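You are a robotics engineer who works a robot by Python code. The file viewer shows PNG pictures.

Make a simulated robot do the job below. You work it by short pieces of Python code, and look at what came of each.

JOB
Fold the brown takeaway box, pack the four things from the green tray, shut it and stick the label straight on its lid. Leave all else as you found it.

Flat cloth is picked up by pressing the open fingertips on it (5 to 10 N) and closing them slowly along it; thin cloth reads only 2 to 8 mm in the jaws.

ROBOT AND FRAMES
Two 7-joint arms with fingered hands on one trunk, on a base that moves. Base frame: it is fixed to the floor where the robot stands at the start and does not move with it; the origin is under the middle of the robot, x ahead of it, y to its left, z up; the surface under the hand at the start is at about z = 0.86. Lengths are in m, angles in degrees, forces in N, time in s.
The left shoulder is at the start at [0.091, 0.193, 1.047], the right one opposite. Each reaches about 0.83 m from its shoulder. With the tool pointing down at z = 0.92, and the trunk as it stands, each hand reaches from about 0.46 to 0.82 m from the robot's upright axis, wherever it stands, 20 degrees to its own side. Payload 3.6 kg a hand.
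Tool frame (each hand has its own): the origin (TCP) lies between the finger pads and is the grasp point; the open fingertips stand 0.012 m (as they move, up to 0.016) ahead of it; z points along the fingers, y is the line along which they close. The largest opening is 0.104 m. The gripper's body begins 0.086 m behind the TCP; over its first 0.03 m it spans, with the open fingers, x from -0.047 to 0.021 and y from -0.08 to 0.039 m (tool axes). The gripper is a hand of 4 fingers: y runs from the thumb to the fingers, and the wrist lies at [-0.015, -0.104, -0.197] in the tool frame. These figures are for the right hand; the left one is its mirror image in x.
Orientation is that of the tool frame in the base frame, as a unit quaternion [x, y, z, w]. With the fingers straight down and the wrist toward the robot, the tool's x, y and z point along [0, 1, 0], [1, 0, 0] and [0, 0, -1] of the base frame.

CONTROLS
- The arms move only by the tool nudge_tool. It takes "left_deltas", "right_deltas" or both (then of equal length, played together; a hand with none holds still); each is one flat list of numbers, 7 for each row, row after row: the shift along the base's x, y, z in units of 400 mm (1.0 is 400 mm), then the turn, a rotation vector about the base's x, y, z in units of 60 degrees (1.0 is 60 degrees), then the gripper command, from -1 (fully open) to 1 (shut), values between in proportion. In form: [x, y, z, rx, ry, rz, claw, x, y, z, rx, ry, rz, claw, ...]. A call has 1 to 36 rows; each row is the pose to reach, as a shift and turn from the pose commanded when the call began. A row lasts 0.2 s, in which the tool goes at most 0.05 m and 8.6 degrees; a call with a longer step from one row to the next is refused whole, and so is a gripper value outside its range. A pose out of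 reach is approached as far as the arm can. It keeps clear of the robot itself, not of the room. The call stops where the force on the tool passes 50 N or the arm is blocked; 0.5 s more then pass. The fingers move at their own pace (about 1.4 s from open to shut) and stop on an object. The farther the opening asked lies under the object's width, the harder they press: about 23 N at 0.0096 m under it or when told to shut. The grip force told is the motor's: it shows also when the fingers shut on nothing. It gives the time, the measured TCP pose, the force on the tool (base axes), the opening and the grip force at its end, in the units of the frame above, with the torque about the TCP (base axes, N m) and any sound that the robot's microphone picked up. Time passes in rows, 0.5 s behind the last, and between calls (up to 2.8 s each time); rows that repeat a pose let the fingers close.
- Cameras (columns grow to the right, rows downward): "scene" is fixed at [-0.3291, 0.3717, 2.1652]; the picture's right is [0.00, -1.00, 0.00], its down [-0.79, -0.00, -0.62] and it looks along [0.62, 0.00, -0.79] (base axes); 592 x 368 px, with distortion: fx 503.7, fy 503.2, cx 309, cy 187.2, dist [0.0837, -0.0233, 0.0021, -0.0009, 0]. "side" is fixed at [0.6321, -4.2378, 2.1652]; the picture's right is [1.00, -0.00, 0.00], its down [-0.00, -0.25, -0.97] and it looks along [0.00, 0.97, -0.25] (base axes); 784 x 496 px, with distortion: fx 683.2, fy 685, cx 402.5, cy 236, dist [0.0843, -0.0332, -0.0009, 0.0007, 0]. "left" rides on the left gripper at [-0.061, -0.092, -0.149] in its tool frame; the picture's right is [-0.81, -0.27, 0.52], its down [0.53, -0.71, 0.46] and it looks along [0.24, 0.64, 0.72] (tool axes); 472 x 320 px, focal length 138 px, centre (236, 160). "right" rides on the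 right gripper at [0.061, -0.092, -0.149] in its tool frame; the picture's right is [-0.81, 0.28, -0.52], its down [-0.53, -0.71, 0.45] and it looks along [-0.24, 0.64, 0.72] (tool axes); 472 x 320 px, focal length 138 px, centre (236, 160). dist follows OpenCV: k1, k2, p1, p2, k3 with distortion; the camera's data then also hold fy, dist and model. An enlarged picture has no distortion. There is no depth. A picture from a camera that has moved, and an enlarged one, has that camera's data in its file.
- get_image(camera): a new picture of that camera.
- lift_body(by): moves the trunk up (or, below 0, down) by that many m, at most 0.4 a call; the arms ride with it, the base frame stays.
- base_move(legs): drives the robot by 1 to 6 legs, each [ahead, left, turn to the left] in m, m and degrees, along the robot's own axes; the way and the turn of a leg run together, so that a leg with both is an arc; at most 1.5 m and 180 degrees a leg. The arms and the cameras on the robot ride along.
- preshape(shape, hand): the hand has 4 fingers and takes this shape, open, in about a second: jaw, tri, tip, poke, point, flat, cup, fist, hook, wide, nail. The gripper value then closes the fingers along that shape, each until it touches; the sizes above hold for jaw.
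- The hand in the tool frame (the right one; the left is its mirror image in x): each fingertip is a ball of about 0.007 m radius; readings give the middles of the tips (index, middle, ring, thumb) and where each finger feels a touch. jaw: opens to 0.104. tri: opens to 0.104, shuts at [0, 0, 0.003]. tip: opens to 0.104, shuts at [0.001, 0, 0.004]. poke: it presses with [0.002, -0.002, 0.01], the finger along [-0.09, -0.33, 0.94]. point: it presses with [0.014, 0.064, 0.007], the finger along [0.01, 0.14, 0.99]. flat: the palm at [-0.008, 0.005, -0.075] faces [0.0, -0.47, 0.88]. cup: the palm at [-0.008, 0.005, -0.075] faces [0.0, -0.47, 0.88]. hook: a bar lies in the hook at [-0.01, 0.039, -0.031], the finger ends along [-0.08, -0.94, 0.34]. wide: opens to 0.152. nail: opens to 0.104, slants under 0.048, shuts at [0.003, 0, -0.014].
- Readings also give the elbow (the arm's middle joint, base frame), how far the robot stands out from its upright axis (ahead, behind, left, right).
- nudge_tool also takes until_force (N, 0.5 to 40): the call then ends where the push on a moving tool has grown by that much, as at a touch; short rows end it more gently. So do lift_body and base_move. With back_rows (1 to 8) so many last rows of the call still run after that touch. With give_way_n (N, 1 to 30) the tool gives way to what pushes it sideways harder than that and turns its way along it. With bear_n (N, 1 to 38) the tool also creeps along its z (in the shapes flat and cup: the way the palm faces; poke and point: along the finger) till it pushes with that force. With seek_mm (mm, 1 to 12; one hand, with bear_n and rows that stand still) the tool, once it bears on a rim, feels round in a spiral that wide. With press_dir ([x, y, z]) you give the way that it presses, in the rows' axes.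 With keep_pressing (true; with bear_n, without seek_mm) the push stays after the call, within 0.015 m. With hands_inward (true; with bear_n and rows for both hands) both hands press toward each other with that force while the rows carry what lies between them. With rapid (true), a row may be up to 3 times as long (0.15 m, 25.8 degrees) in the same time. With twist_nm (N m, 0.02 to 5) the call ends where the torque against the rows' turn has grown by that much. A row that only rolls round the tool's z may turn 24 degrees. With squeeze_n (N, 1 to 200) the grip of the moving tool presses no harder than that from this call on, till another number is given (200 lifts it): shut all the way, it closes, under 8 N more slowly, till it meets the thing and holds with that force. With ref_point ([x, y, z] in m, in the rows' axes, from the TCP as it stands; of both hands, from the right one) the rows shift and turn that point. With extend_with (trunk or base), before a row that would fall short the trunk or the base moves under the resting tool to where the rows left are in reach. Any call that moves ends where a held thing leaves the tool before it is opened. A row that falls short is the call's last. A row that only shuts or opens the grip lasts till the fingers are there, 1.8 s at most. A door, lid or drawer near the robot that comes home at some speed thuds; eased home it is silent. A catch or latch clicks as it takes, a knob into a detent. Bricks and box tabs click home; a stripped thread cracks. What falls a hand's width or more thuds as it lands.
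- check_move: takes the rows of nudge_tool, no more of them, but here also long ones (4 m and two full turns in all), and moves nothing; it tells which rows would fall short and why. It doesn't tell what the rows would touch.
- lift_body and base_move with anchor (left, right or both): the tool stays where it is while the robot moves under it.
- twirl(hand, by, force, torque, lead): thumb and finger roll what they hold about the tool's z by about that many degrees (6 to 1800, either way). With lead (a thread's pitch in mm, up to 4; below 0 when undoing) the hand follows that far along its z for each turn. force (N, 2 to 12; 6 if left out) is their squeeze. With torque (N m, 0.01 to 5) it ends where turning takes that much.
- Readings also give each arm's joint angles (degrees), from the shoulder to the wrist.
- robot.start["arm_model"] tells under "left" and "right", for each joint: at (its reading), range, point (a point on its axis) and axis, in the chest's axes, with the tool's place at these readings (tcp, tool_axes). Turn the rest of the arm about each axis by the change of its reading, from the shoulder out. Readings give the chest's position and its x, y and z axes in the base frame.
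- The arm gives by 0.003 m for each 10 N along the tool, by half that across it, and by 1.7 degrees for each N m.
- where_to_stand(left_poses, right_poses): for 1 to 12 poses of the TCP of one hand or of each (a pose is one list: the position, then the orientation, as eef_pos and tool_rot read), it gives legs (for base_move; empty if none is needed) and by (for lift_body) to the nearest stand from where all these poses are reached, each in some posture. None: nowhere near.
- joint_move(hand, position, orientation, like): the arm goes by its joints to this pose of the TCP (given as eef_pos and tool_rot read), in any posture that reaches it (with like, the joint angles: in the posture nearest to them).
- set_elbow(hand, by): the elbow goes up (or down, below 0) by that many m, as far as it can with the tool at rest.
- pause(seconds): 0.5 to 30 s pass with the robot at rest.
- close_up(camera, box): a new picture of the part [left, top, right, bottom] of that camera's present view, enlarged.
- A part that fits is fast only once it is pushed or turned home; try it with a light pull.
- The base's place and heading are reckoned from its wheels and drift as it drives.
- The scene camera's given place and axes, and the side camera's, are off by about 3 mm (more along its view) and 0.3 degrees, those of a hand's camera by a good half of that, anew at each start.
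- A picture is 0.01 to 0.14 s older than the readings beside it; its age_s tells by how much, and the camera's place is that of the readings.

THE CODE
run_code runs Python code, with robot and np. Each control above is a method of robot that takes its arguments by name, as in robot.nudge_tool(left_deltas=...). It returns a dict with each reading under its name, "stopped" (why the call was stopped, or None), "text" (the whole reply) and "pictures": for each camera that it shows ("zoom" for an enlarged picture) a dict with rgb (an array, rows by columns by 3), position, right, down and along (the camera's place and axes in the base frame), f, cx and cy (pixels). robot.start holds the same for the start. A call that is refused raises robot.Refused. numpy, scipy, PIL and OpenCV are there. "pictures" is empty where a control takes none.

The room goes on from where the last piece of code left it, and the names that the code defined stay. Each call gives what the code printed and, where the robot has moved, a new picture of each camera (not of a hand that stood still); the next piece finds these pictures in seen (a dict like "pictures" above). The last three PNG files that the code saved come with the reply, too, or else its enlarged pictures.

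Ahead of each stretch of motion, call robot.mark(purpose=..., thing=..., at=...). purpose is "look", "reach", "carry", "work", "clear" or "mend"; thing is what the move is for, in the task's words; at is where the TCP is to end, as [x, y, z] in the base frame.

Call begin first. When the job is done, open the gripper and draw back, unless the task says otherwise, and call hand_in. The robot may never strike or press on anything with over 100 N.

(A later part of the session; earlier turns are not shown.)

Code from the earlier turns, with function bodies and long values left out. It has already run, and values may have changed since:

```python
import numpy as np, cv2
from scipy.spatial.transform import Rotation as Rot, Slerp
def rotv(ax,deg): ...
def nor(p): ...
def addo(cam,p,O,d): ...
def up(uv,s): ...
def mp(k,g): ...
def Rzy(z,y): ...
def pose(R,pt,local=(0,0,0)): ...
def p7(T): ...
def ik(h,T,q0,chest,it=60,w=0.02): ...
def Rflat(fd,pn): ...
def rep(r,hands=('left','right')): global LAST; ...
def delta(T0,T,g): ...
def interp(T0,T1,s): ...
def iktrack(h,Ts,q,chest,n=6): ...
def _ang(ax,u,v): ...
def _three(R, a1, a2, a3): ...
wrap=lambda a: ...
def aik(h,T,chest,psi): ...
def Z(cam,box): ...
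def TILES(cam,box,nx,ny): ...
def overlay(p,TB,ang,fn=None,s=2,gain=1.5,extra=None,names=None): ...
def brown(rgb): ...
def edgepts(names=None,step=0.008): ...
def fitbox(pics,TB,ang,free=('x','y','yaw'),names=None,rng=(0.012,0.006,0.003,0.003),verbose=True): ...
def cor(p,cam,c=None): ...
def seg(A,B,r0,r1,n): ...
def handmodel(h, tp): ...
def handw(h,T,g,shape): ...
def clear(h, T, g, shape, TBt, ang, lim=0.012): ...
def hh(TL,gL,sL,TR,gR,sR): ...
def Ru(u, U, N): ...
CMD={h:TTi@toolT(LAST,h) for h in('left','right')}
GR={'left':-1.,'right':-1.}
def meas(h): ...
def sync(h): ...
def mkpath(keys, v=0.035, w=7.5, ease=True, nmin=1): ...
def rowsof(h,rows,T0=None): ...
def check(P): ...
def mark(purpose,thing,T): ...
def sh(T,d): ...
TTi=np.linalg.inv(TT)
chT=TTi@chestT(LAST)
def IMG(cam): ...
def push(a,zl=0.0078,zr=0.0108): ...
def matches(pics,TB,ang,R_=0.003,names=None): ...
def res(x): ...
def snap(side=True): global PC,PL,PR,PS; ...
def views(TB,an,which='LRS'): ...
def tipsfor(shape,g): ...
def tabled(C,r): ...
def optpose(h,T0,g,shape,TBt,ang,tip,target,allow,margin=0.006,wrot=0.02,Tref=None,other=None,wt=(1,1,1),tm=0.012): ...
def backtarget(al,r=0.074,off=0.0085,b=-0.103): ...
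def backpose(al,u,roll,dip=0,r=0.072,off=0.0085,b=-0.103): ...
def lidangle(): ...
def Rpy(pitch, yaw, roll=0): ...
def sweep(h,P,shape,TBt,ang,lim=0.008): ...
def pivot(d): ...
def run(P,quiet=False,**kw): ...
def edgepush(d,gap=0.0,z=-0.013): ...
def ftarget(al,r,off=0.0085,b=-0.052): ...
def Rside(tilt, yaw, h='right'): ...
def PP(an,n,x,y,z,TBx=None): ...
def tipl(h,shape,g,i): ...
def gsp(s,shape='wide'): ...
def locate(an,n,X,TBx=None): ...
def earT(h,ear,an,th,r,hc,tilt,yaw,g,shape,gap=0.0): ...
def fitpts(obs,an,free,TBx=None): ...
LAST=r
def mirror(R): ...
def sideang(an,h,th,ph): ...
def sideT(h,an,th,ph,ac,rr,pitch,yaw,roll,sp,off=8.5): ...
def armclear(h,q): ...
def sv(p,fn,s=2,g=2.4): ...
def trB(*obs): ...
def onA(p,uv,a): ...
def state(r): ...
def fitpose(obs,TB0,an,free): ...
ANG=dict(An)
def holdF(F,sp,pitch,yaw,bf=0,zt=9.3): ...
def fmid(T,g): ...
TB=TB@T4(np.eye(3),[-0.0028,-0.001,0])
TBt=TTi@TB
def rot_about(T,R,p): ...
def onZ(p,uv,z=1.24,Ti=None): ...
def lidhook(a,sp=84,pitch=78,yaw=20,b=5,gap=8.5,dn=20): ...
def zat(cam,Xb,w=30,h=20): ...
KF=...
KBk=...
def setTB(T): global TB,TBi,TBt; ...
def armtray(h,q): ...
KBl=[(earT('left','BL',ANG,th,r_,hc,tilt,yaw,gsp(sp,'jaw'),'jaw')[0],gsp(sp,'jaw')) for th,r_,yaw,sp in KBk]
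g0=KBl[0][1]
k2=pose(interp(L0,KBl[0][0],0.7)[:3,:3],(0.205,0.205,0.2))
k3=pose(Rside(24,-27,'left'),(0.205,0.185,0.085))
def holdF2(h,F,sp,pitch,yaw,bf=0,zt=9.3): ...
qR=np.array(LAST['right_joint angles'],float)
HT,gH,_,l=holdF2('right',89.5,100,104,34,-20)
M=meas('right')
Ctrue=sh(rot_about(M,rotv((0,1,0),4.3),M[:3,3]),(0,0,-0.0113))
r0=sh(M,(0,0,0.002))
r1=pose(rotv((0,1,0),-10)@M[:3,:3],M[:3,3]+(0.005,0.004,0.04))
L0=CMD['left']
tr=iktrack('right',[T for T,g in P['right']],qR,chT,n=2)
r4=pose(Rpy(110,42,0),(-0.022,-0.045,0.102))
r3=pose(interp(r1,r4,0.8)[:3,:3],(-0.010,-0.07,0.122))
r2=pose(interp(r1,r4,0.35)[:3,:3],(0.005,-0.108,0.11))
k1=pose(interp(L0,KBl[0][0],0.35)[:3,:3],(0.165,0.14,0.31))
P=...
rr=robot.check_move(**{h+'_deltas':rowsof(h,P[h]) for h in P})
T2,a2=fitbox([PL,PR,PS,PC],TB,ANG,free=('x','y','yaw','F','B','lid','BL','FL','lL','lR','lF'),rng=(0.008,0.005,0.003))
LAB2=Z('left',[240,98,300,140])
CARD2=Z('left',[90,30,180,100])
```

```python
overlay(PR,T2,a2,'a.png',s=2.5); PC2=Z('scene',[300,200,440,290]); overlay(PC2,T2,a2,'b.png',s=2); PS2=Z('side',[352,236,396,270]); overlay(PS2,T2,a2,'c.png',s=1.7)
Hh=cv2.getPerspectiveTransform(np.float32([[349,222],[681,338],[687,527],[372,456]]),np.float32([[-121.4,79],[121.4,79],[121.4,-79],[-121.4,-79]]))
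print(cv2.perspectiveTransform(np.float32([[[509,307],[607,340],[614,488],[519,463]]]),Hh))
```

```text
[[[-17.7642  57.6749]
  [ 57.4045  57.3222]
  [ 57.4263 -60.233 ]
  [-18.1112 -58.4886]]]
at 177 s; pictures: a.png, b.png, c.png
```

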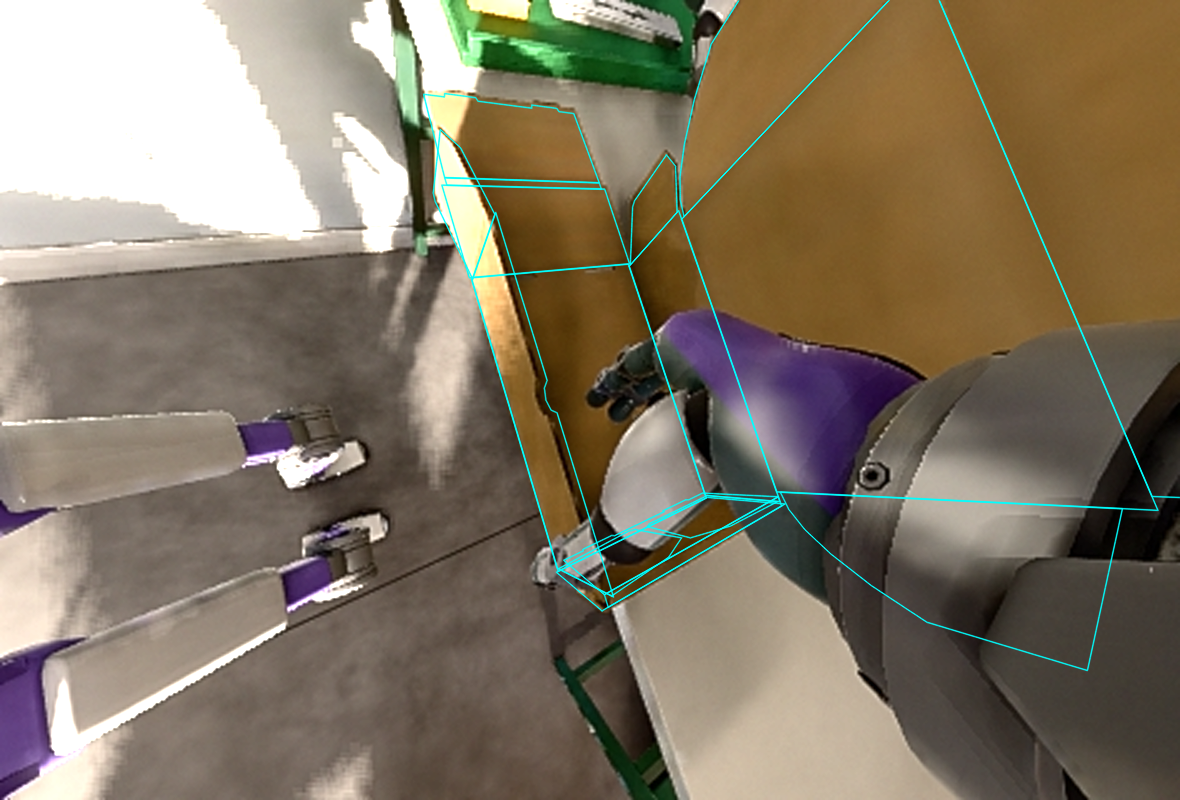

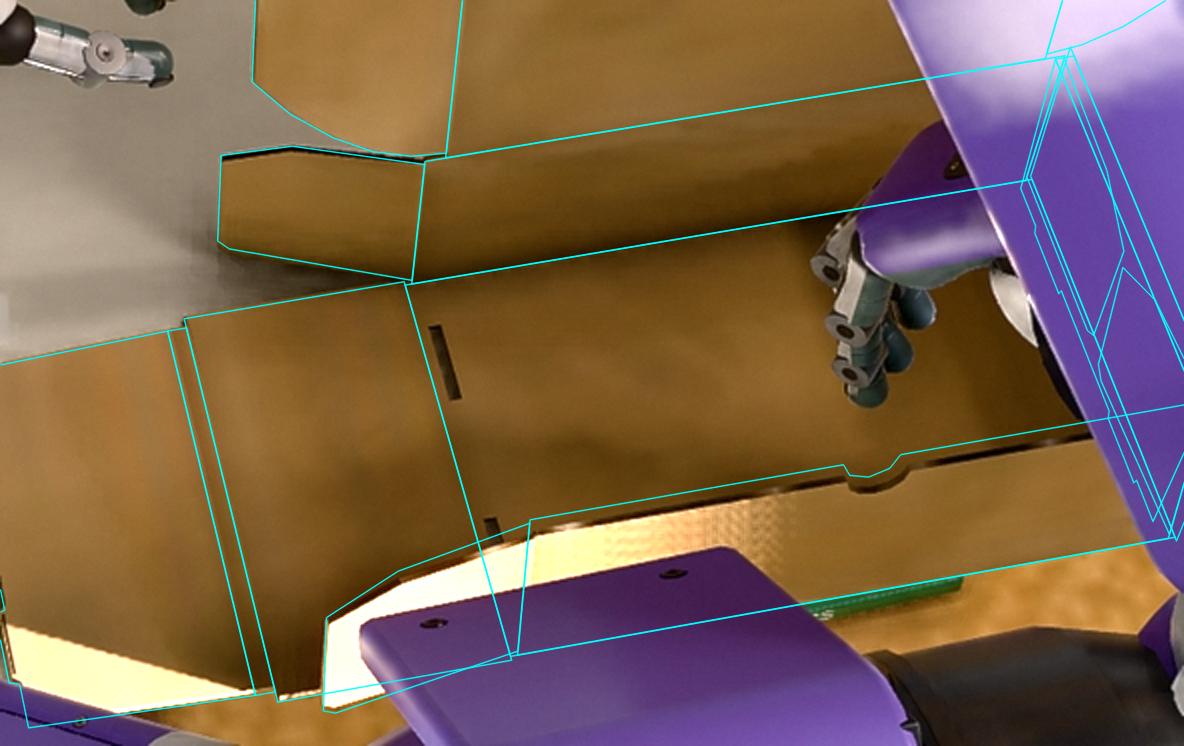

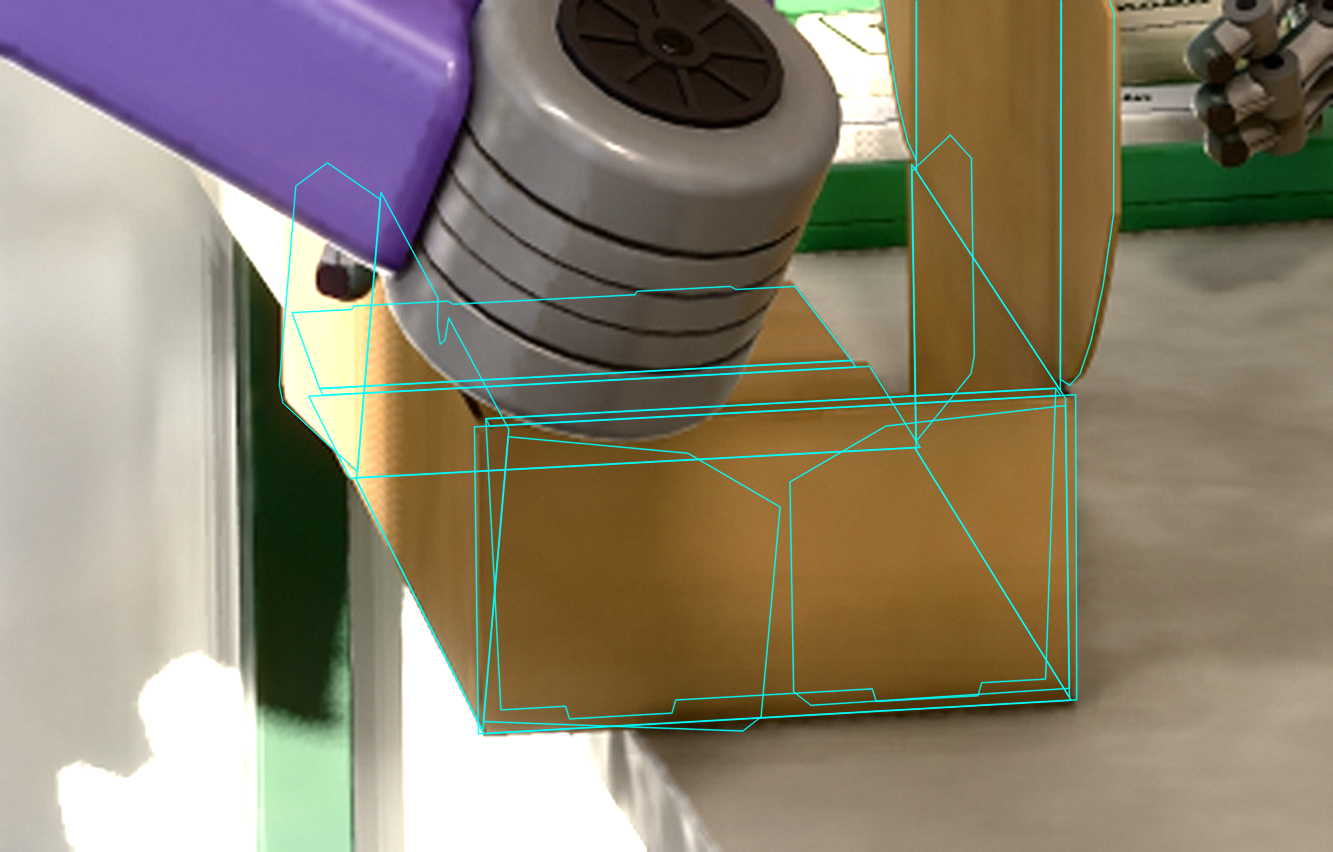

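```python
setTB(T2); ANG.update(F=90.5,B=90.5,lid=-0.5,BL=-22.5,FL=-6,lL=0,lR=0,lF=2)
HT,gH,_,l=holdF2('right',89,100,104,34,-20)
KBk[0]=(-22,58,-30,44)
KBl=[(earT('left','BL',ANG,th,r_,48,19,yaw,gsp(sp,'jaw'),'jaw')[0],gsp(sp,'jaw')) for th,r_,yaw,sp in KBk]
k4=sh(KBl[0][0],(0.010,-0.002,0.001))
P=mkpath({'right':[(pose(interp(CMD['right'],HT,0.6)[:3,:3],HT[:3,3]+(-0.005,-0.003,0.035)),gH),(sh(HT,(-0.001,0,0.004)),gH),(sh(HT,(0,0,-0.010)),gH)],
 'left':[(sh(interp(CMD['left'],k4,0.55),(0.006,0,0)),g0),(interp(CMD['left'],k4,0.9),g0),(k4,g0)]},v=[0.03,0.02,0.008])
print('R');sweep('right',P,'jaw',TBt,ANG,0.004); print('L'); sweep('left',P,'jaw',TBt,ANG,0.008)
rr=robot.check_move(**{h+'_deltas':rowsof(h,P[h]) for h in P}); print(rr['text'][:200])
if 'every row' in rr['text']:
    mark('reach','the back-left ear of the box (left hand); its floor (right hand)',k4)
    r=run(P); print(r['right_touch'] if 'right_touch' in r else None)
    snap(); views(TB,ANG,'LC')
```

```text
R
  row 3 base:tip1+0 F:thb+1 base:tip0+1 TABLE:tip1+2 F:thm+3 base:tip2+4
  row 4 base:tip1-8 base:tip0-7 TABLE:tip1-6 F:thb-5 base:tip2-4 F:thm+2
  row 5 TABLE:tip1-8 base:tip0-7 F:thb-6 base:tip1-6 base:tip2-6 F:thm+2
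L
  row 3 BL:tht+8
  row 4 BL:thm+7 BL:tht+8
  row 5 BL:thm+7 BL:tht+8
every row is in reach
left fingertips at the last pose, as now bent (base frame): [[0.571, 0.309, 0.917], [0.573, 0.314, 0.9], [0.575, 0.323, 0.887], [0.53, 0.324, 0.911]]
right fingertips at the last
t 178.9 stopped: None
right T-pos [-23.7 -35.4  24.8] F [-0.7 -2.4 15.7] w 0.0811 gf 0.0 q [74.9, 37.3, -74.4, 138.0, 40.0, -91.5, 54.6] elb [ -80. -363.  174.]
left T-pos [186.2 149.5  50.6] F [ 0.7 -0.7  0.2] w 0.0276 gf 0.0 q [65.8, 36.7, -36.0, 55.3, 125.4, -76.5, -16.1] elb [-92. 363. 160.]
  | right_touch: [[0.0097, 0.0529, 0.0111], [-0.0095, 0.0489, 0.0118], -, -]
  | left joints allow a turn about the tool's z of: [20.0, -120.0]
  | right joints allow a turn about the tool's z of: [100.0, -230.0]
  err right [1.7 1.9 8.2] [ 1.1 -1.3 -0.2]
  err left [ 0.2  0.3 -1.1] [-0.  -0.   0.1]
[[0.0097, 0.0529, 0.0111], [-0.0095, 0.0489, 0.0118], None, None]
at 179 s; pictures: scene, right, left, side, a.png, b.png
```

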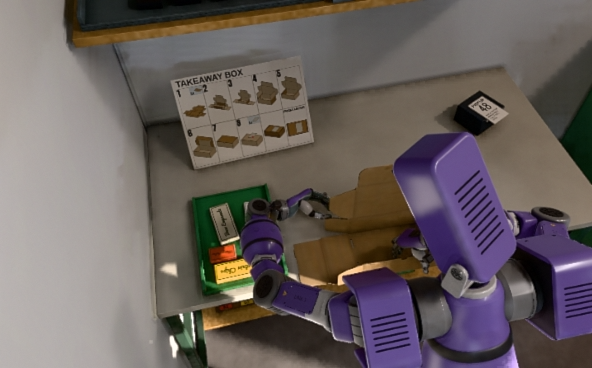

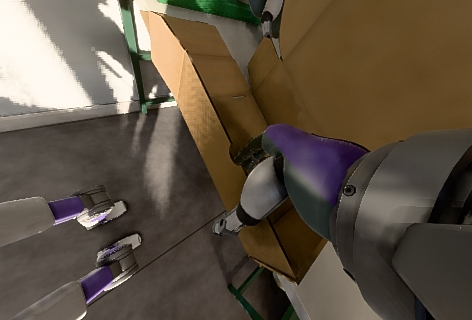

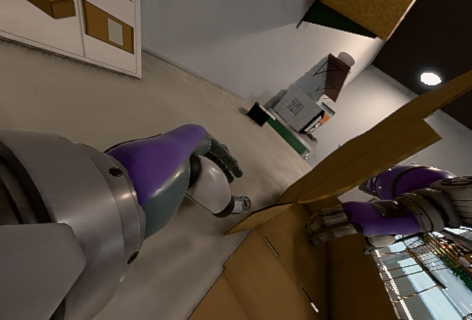

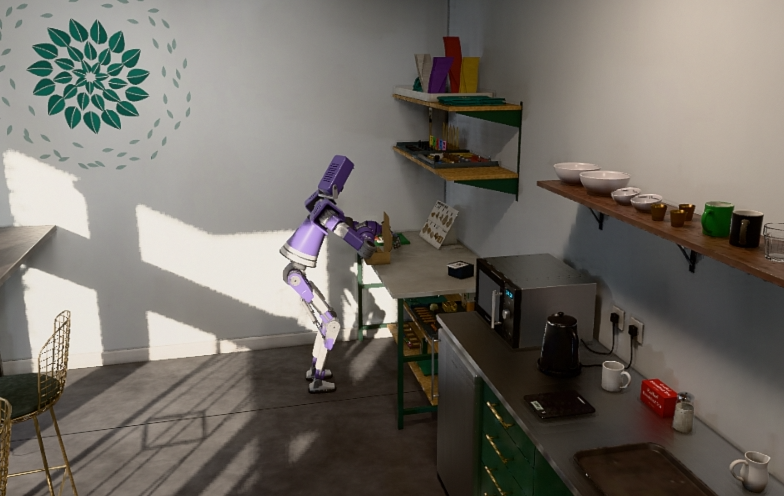

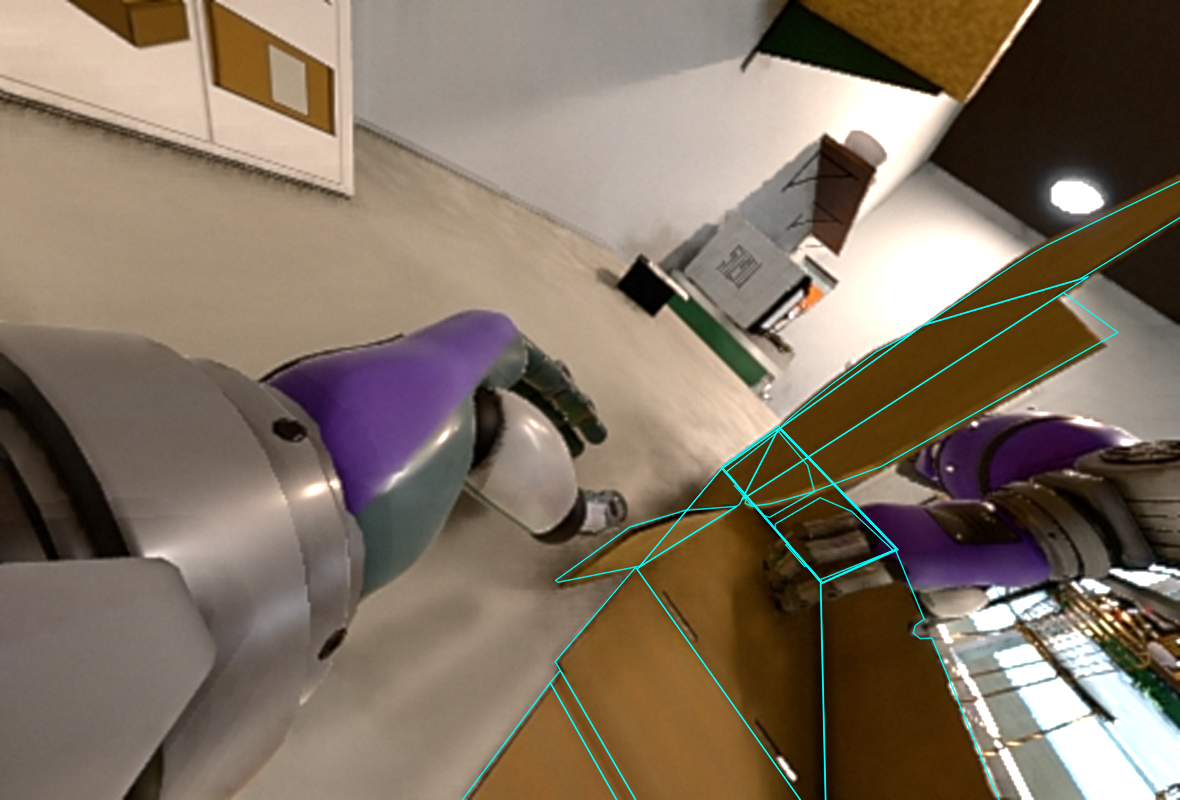

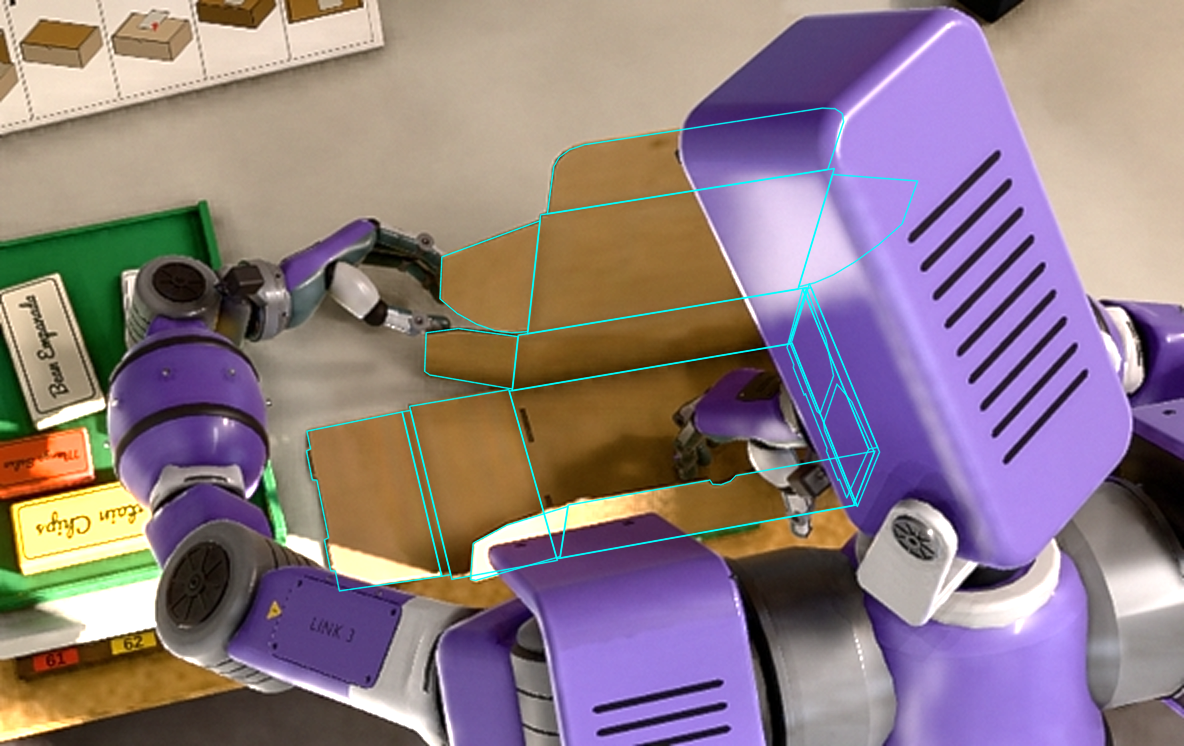

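```python
Rh=sh(CMD['right'],(0,0,-0.003))
P=mkpath({'left':KBl,'right':[(Rh,gH)]*len(KBl)},v=0.014,w=6)
P['left']+= [P['left'][-1]]*2; P['right']+=[P['right'][-1]]*2
rr=robot.check_move(**{h+'_deltas':rowsof(h,P[h]) for h in P}); print(len(P['left']),rr['text'][:100])
if 'every row' in rr['text']:
    mark('work','fold the back-left ear in',KBl[-1][0])
    r=run(P); print(r.get('left_touch'),r['left_fingertips'])
    snap(); views(TB,dict(ANG,BL=168),'LR')
```

```text
15 every row is in reach
left fingertips at the last pose, as now bent (base frame): [[0.527, 0.234, 0.
t 183.1 stopped: None
left T-pos [120.2  75.3  50.9] F [-1.5 -1.3 -0.7] w 0.016 gf 10.9 q [49.4, 60.7, -57.7, 112.1, 111.9, -0.8, 19.2] elb [-192.  451.  189.]
right T-pos [-24.1 -35.1  24.9] F [-2.1 -4.  23.2] w 0.0836 gf 0.1 q [74.7, 37.2, -74.8, 138.4, 38.8, -91.6, 54.8] elb [ -83. -365.  173.]
  | left_mean force: [-1.09, -0.67, -0.04]
  | left_touch: [[-0.0061, 0.0034, 0.0017], -, -, [0.0001, -0.0046, 0.0017]]
  | right_mean force: [-1.89, -3.2, 23.07]
  | right_touch: [-, [-0.0079, 0.0502, 0.0111], -, -]
  | left joints allow a turn about the tool's z of: [0.0, 0.0]
  | right joints allow a turn about the tool's z of: [100.0, -230.0]
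  err left [ 0.6 -0.3  0.9] [-0.2 -0.  -0.2]
  err right [ 1.3  2.2 11.3] [ 1.  -2.3 -0.2]
[[-0.0061, 0.0034, 0.0017], None, None, [0.0001, -0.0046, 0.0017]] [[-0.006, 0.009, 0.003], [0.0115, 0.0124, 0.0029], [0.027, 0.0109, 0.0009], [-0.0002, -0.0107, 0.0006]]
at 183 s; pictures: scene, left, side, a.png, b.png
```

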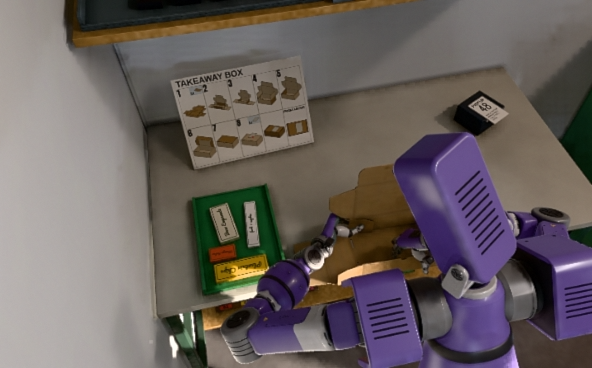

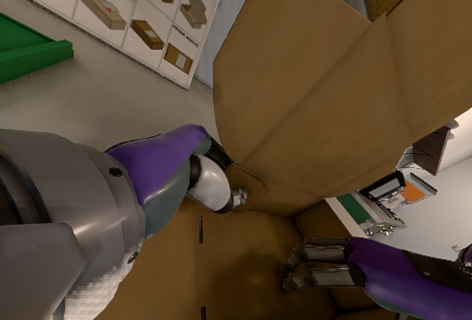

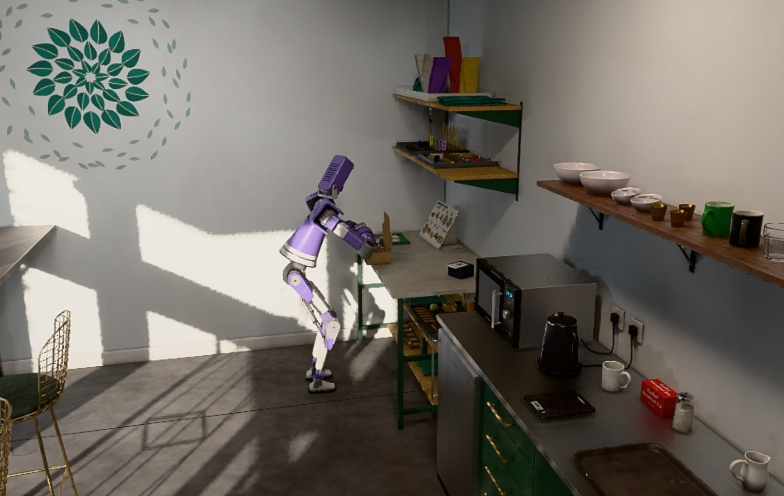

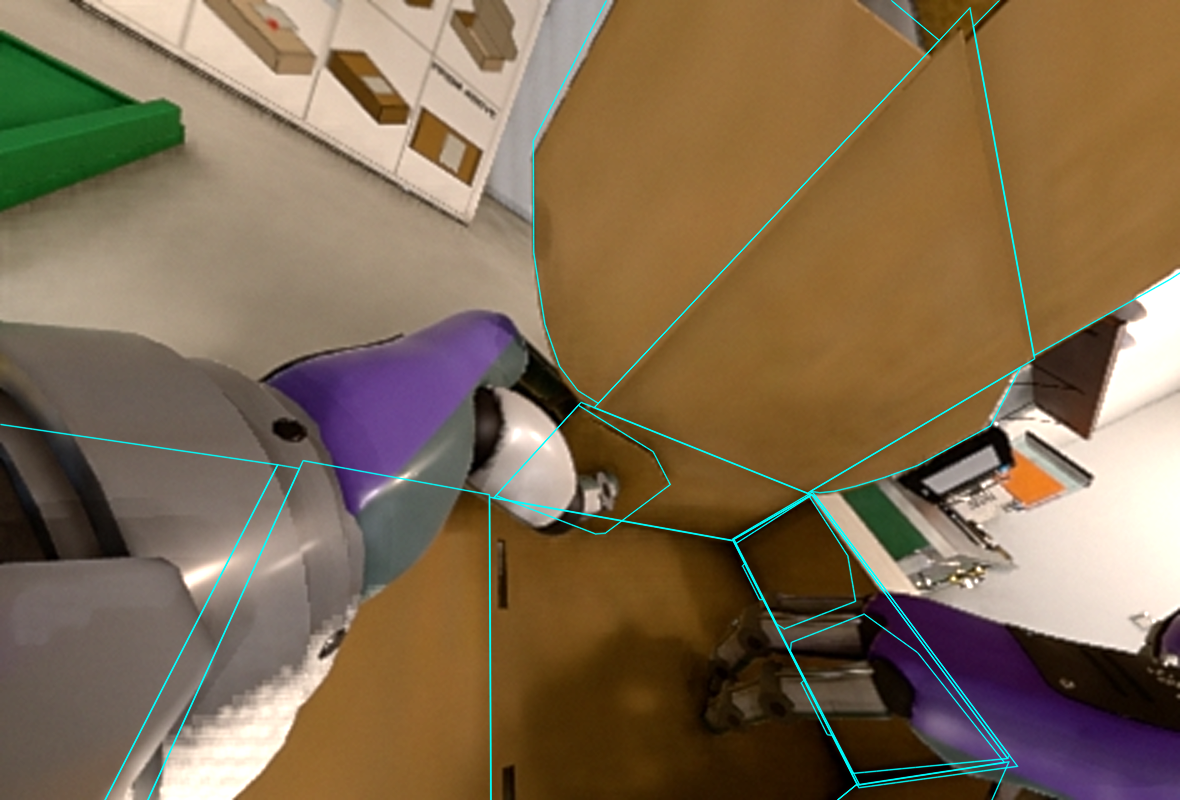

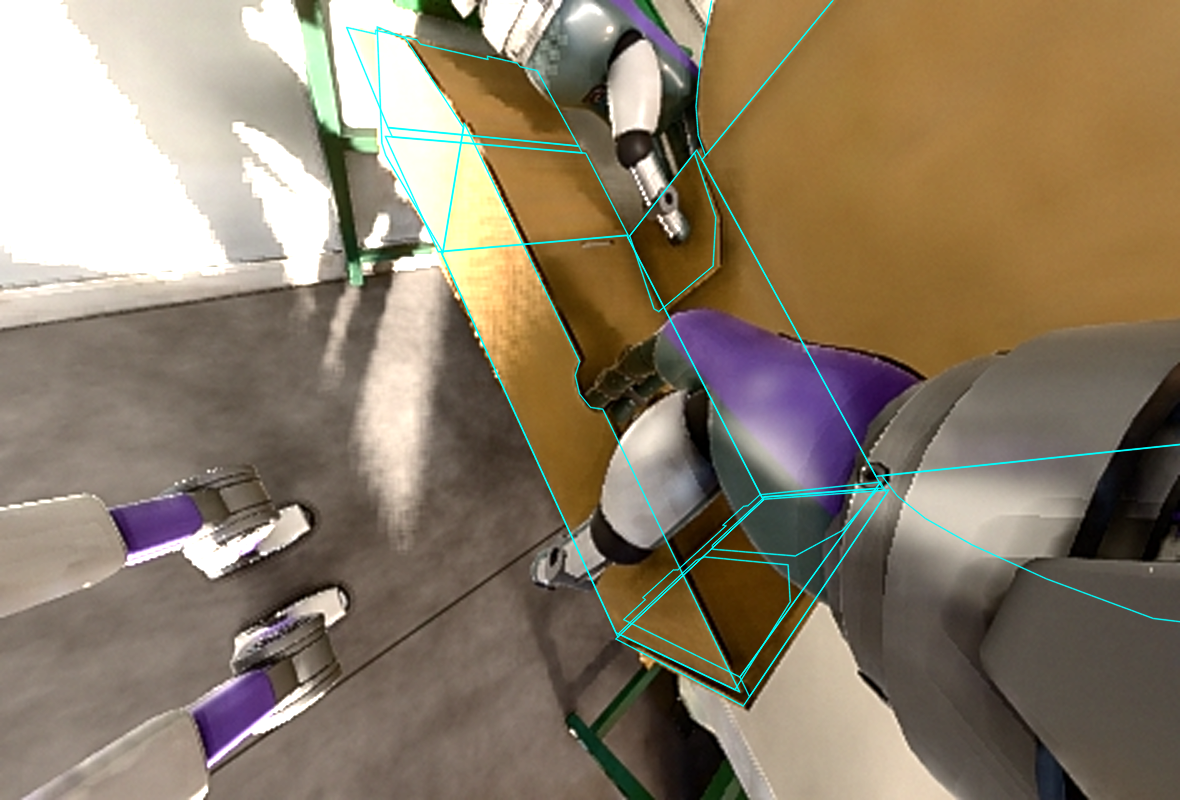

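```python
g70=gsp(70,'jaw')
rel=[(earT('left','BL',ANG,th,r_,48,tl,yaw,gsp(sp,'jaw'),'jaw')[0],gsp(sp,'jaw')) for th,r_,yaw,sp,tl in [(140,44,3,50,19),(112,46,2,68,19),(84,48,0,70,19)]]
KFl=[(earT('left','FL',ANG,th,r_,39,13,yaw,gsp(sp,'jaw'),'jaw')[0],gsp(sp,'jaw')) for th,r_,yaw,sp in KF]
gF=KFl[0][1]
m1=pose(Rside(19,2,'left'),(0.085,0.165,0.055)); m2=pose(Rside(17,12,'left'),(0.0,0.212,0.058)); m3=pose(Rside(14,22,'left'),(-0.085,0.208,0.054)); m4=sh(KFl[0][0],(-0.016,0.006,0))
P=mkpath({'left':rel+[(m1,g70),(m2,gF),(m3,gF),(m4,gF)]},v=[0.012,0.014,0.016,0.03,0.04,0.035,0.02],w=6)
sweep('left',P,'jaw',TBt,dict(ANG,BL=88),0.008)
tr=iktrack('left',[T for T,g in P['left']]+[T for T,g in KFl],np.array(LAST['left_joint angles'],float),chT,n=2)
for i,(q,e,pts) in enumerate(tr): print(i,q.round(),np.round(e,3),(pts[3]*1e3).round(),armtray('left',q))
check(P)
```

```text
row 0 BL:thm-9 BL:thb+0 B:tip2+3 B:tip1+4 B:tip0+5
  row 1 BL:thm-10 B:tip2+6 B:tip0+7 B:tip1+7 BL:thb+7
  row 2 BL:thm-11 BL:tht+1
  row 3 BL:tht-4 BL:thm+4
  row 4 BL:tht+4
  row 8 FL:tht+6
0 [ 49.  62. -58. 113. 112.   0.  19.] 0.0 [-196.  454.  192.] tray 64 table 83 bmax 514
1 [ 43.  62. -51. 114. 112.  -3.  18.] 0.0 [-210.  455.  186.] tray 67 table 84 bmax 514
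2 [ 35.  60. -41. 113. 115.  -8.  13.] 0.0 [-226.  452.  175.] tray 68 table 83 bmax 512
3 [ 31.  59. -33. 111. 119. -15.   8.] 0.0 [-238.  449.  167.] tray 67 table 82 bmax 509
4 [ 28.  58. -27. 109. 122. -21.   3.] 0.0 [-245.  448.  164.] tray 65 table 80 bmax 507
5 [ 19.  60. -19. 111. 127. -22.  -2.] 0.0 [-269.  456.  172.] tray 82 table 94 bmax 516
6 [  6.  61.  -7. 114. 132. -22.  -7.] 0.0 [-304.  462.  183.] tray 110 table 117 bmax 521
7 [-12.  57.   8. 119. 135. -22. -12.] 0.0 [-356.  457.  190.] tray 153 table 154 bmax 516
8 [-25.  50.  18. 124. 136. -23. -16.] 0.0 [-410.  437.  193.] tray 199 table 195 bmax 496
9 [-33.  39.  22. 129. 135. -24. -20.] 0.0 [-465.  401.  195.] tray 248 table 241 bmax 460
10 [-39.  29.  24. 131. 135. -28. -26.] 0.0 [-510.  355.  201.] tray 293 table 284 bmax 419
11 [-41.  25.  23. 132. 135. -28. -28.] 0.0 [-524.  334.  201.] tray 306 table 296 bmax 403
12 [-41.  22.  19. 134. 133. -25. -29.] 0.0 [-529.  321.  198.] tray 311 table 301 bmax 382
13 [-40.  21.  16. 136. 131. -23. -30.] 0.0 [-531.  316.  196.] tray 312 table 301 bmax 375
14 [-38.  25.  14. 136. 130. -18. -28.] 0.0 [-517.  331.  187.] tray 297 table 286 bmax 390
15 [-33.  31.  13. 134. 130. -16. -24.] 0.0 [-489.  362.  179.] tray 270 table 260 bmax 422
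16 [-28.  39.  10. 132. 131. -15. -20.] 0.0 [-453.  393.  172.] tray 237 table 228 bmax 453
17 [-22.  45.   5. 130. 131. -15. -18.] 0.0 [-421.  414.  169.] tray 210 table 203 bmax 473
18 [-17.  48.  -0. 129. 130. -15. -16.] 0.0 [-396.  426.  166.] tray 192 table 185 bmax 485
19 [-12.  51.  -4. 128. 130. -16. -15.] 0.0 [-377.  433.  165.] tray 178 table 172 bmax 493
20 [ -9.  52.  -9. 128. 128. -14. -14.] 0.0 [-363.  437.  163.] tray 170 table 164 bmax 496
21 [ -7.  53. -13. 129. 127. -11. -13.] 0.0 [-358.  438.  161.] tray 171 table 166 bmax 497
22 [ -7.  53. -14. 130. 126. -10. -14.] 0.0 [-359.  437.  161.] tray 176 table 170 bmax 497
14 rows: ['every row is in reach']
at 183 s; pictures: scene, side
```

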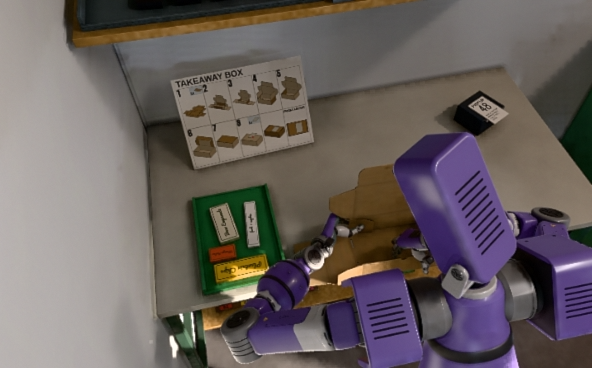

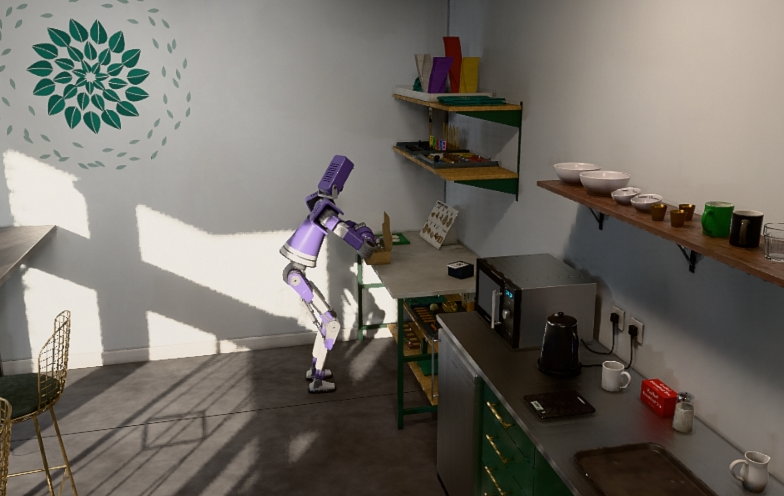

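```python
m2=pose(Rside(17,12,'left'),(0.0,0.219,0.058)); m3=pose(Rside(14,22,'left'),(-0.085,0.21,0.054))
P=mkpath({'left':rel+[(m1,g70),(m2,gF),(m3,gF),(m4,gF)]},v=[0.012,0.014,0.016,0.03,0.04,0.035,0.02],w=6)
mark('reach','the front-left ear of the box',m4)
r=run(P); print(r['right_wrist_force'])
ANG['BL']=87
snap(); views(TB,ANG,'LRC')
```

```text
t 186.4 stopped: None
left T-pos [-86.7 171.5  51.3] F [-0.4 -0.3  0.4] w 0.0455 gf 0.1 q [-39.9, 22.0, 16.0, 135.1, 132.1, -22.2, -30.1] elb [-527.  315.  193.]
  | right_touch: [-, [-0.0078, 0.0511, 0.0123], -, -]
  | left joints allow a turn about the tool's z of: [190.0, -20.0]
  err left [ 0.9  1.2 -1.2] [-0.3  0.2  0.1]
[-4.9, -3.1, 23.1]
at 186 s; pictures: scene, left, side, a.png, b.png, c.png
```

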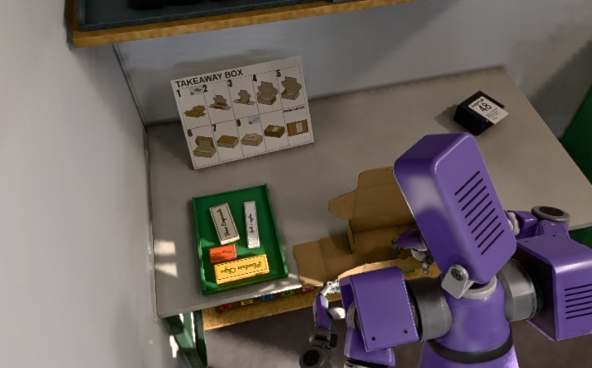

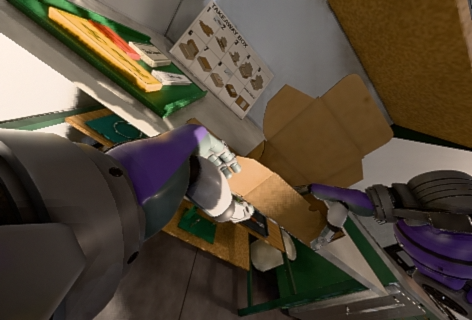

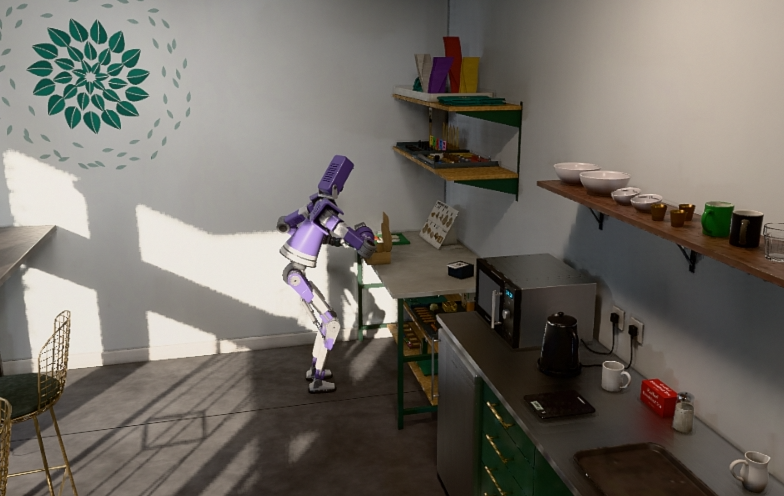

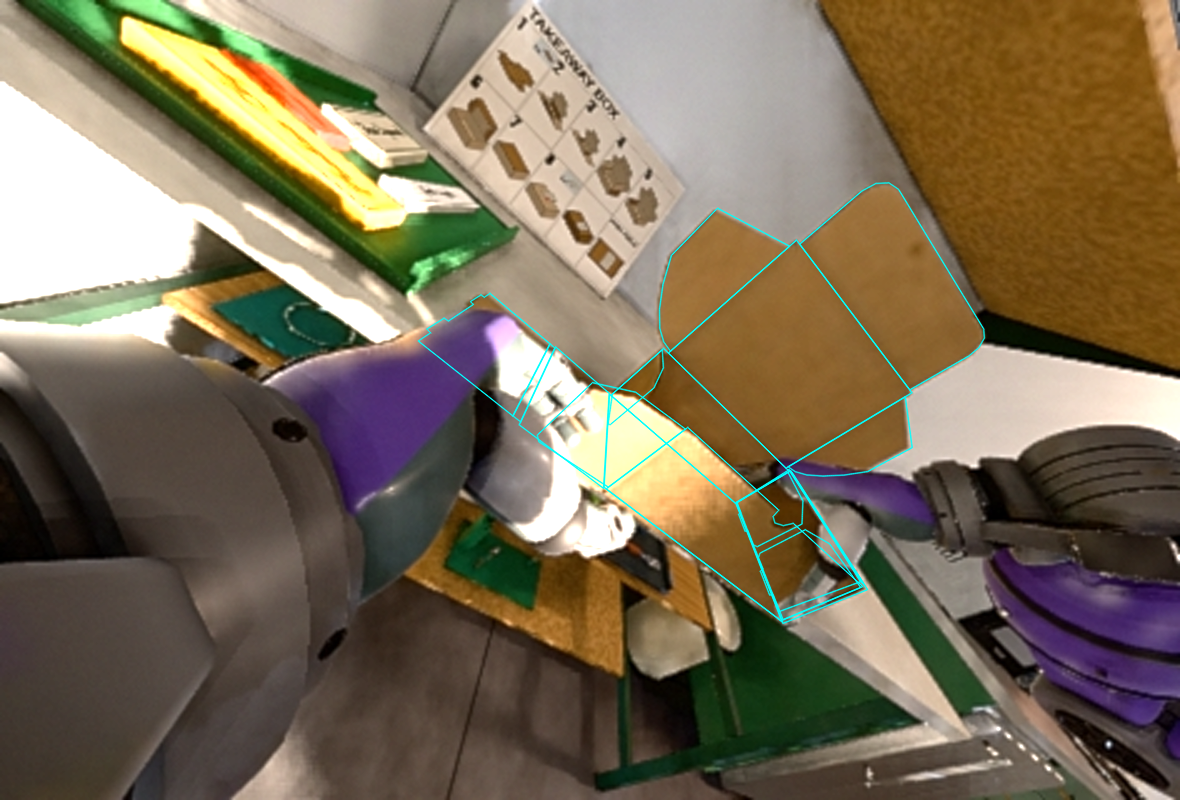

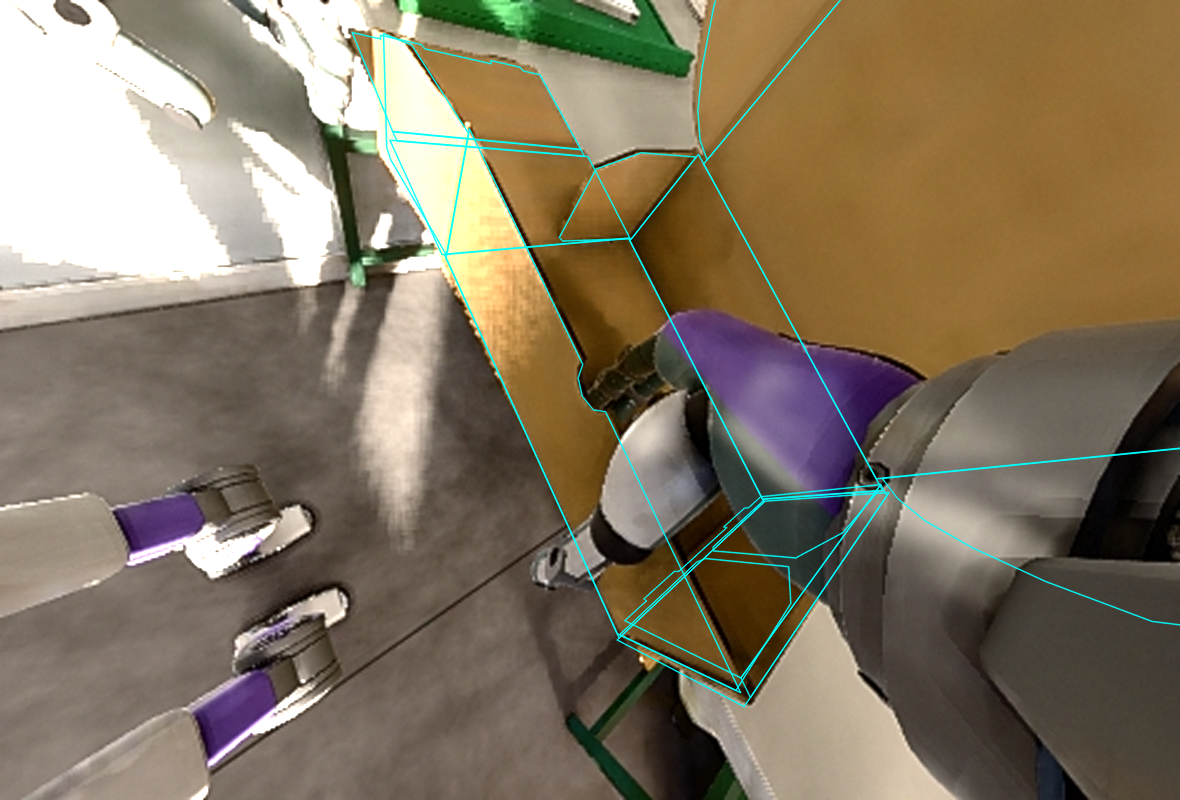

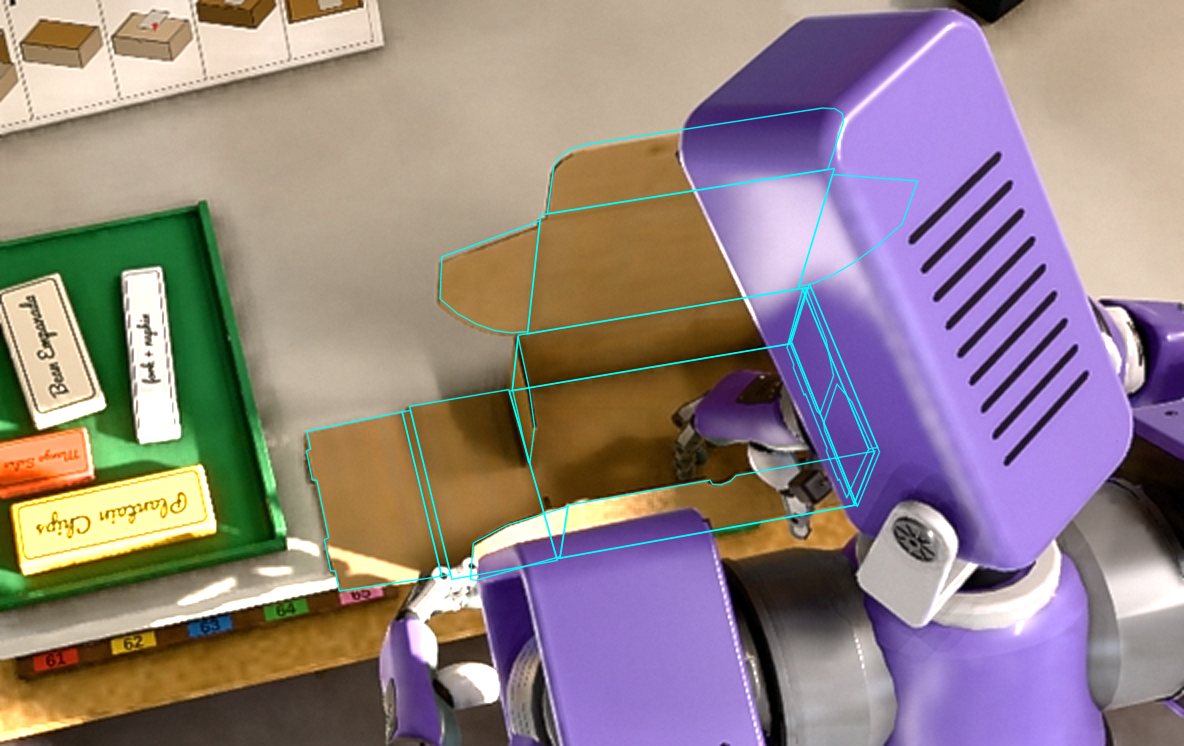

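```python
TRL1=[Z('left',[30,0,130,68]),Z('left',[110,35,210,103])]
TRC1=Z('scene',[195,185,295,300])
KF[-1]=(168,43,2,29)
KFl=[(earT('left','FL',ANG,th,r_,39,13,yaw,gsp(sp,'jaw'),'jaw')[0],gsp(sp,'jaw')) for th,r_,yaw,sp in KF]
P=mkpath({'left':KFl},v=0.014,w=6); P['left']+=[P['left'][-1]]*2
print([hh(T,g,'jaw',meas('right'),gH,'jaw') for T,g in KFl[-3:]])
rr=robot.check_move(**{h+'_deltas':rowsof(h,P[h]) for h in P}); print(len(P['left']),rr['text'][:100])
if 'every row' in rr['text']:
    mark('work','fold the front-left ear in',KFl[-1][0])
    r=run(P); print(r['left_fingertips'],r['right_wrist_force'])
    snap(); views(TB,dict(ANG,FL=168),'LR')
```

```text
['68(tip0,prox)', '58(tip0,prox)', '56(tip0,prox)']
14 every row is in reach
left fingertips at the last pose, as now bent (base frame): [[0.392, 0.202, 0.
t 189.7 stopped: None
left T-pos [-26.3  79.8  50.9] F [0.7 9.2 1.9] w 0.0178 gf 14.8 q [-7.8, 52.5, -13.2, 129.6, 127.1, -10.7, -14.4] elb [-361.  435.  162.]
  | left_mean force: [-2.62, 7.08, 1.48]
  | left_touch: [[-0.0061, 0.0089, 0.0035], [0.0107, 0.0091, 0.0022], [0.0271, 0.0081, 0.0015], [-0.0011, 0.0015, -0.0011]]
  | right_mean force: [-0.37, -3.98, 21.89]
  | right_touch: [-, [-0.0081, 0.0529, 0.0112], -, -]
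  | left joints allow a turn about the tool's z of: [190.0, -30.0]
  err left [ 2.   3.6 -0.8] [-0.2  0.2  0.1]
[[-0.0053, 0.0125, 0.0016], [0.0108, 0.0145, 0.0022], [0.0267, 0.0143, 0.0011], [-0.0002, -0.0042, -0.0008]] [0.5, -3.8, 21.6]
at 190 s; pictures: scene, left, side, a.png, b.png
```

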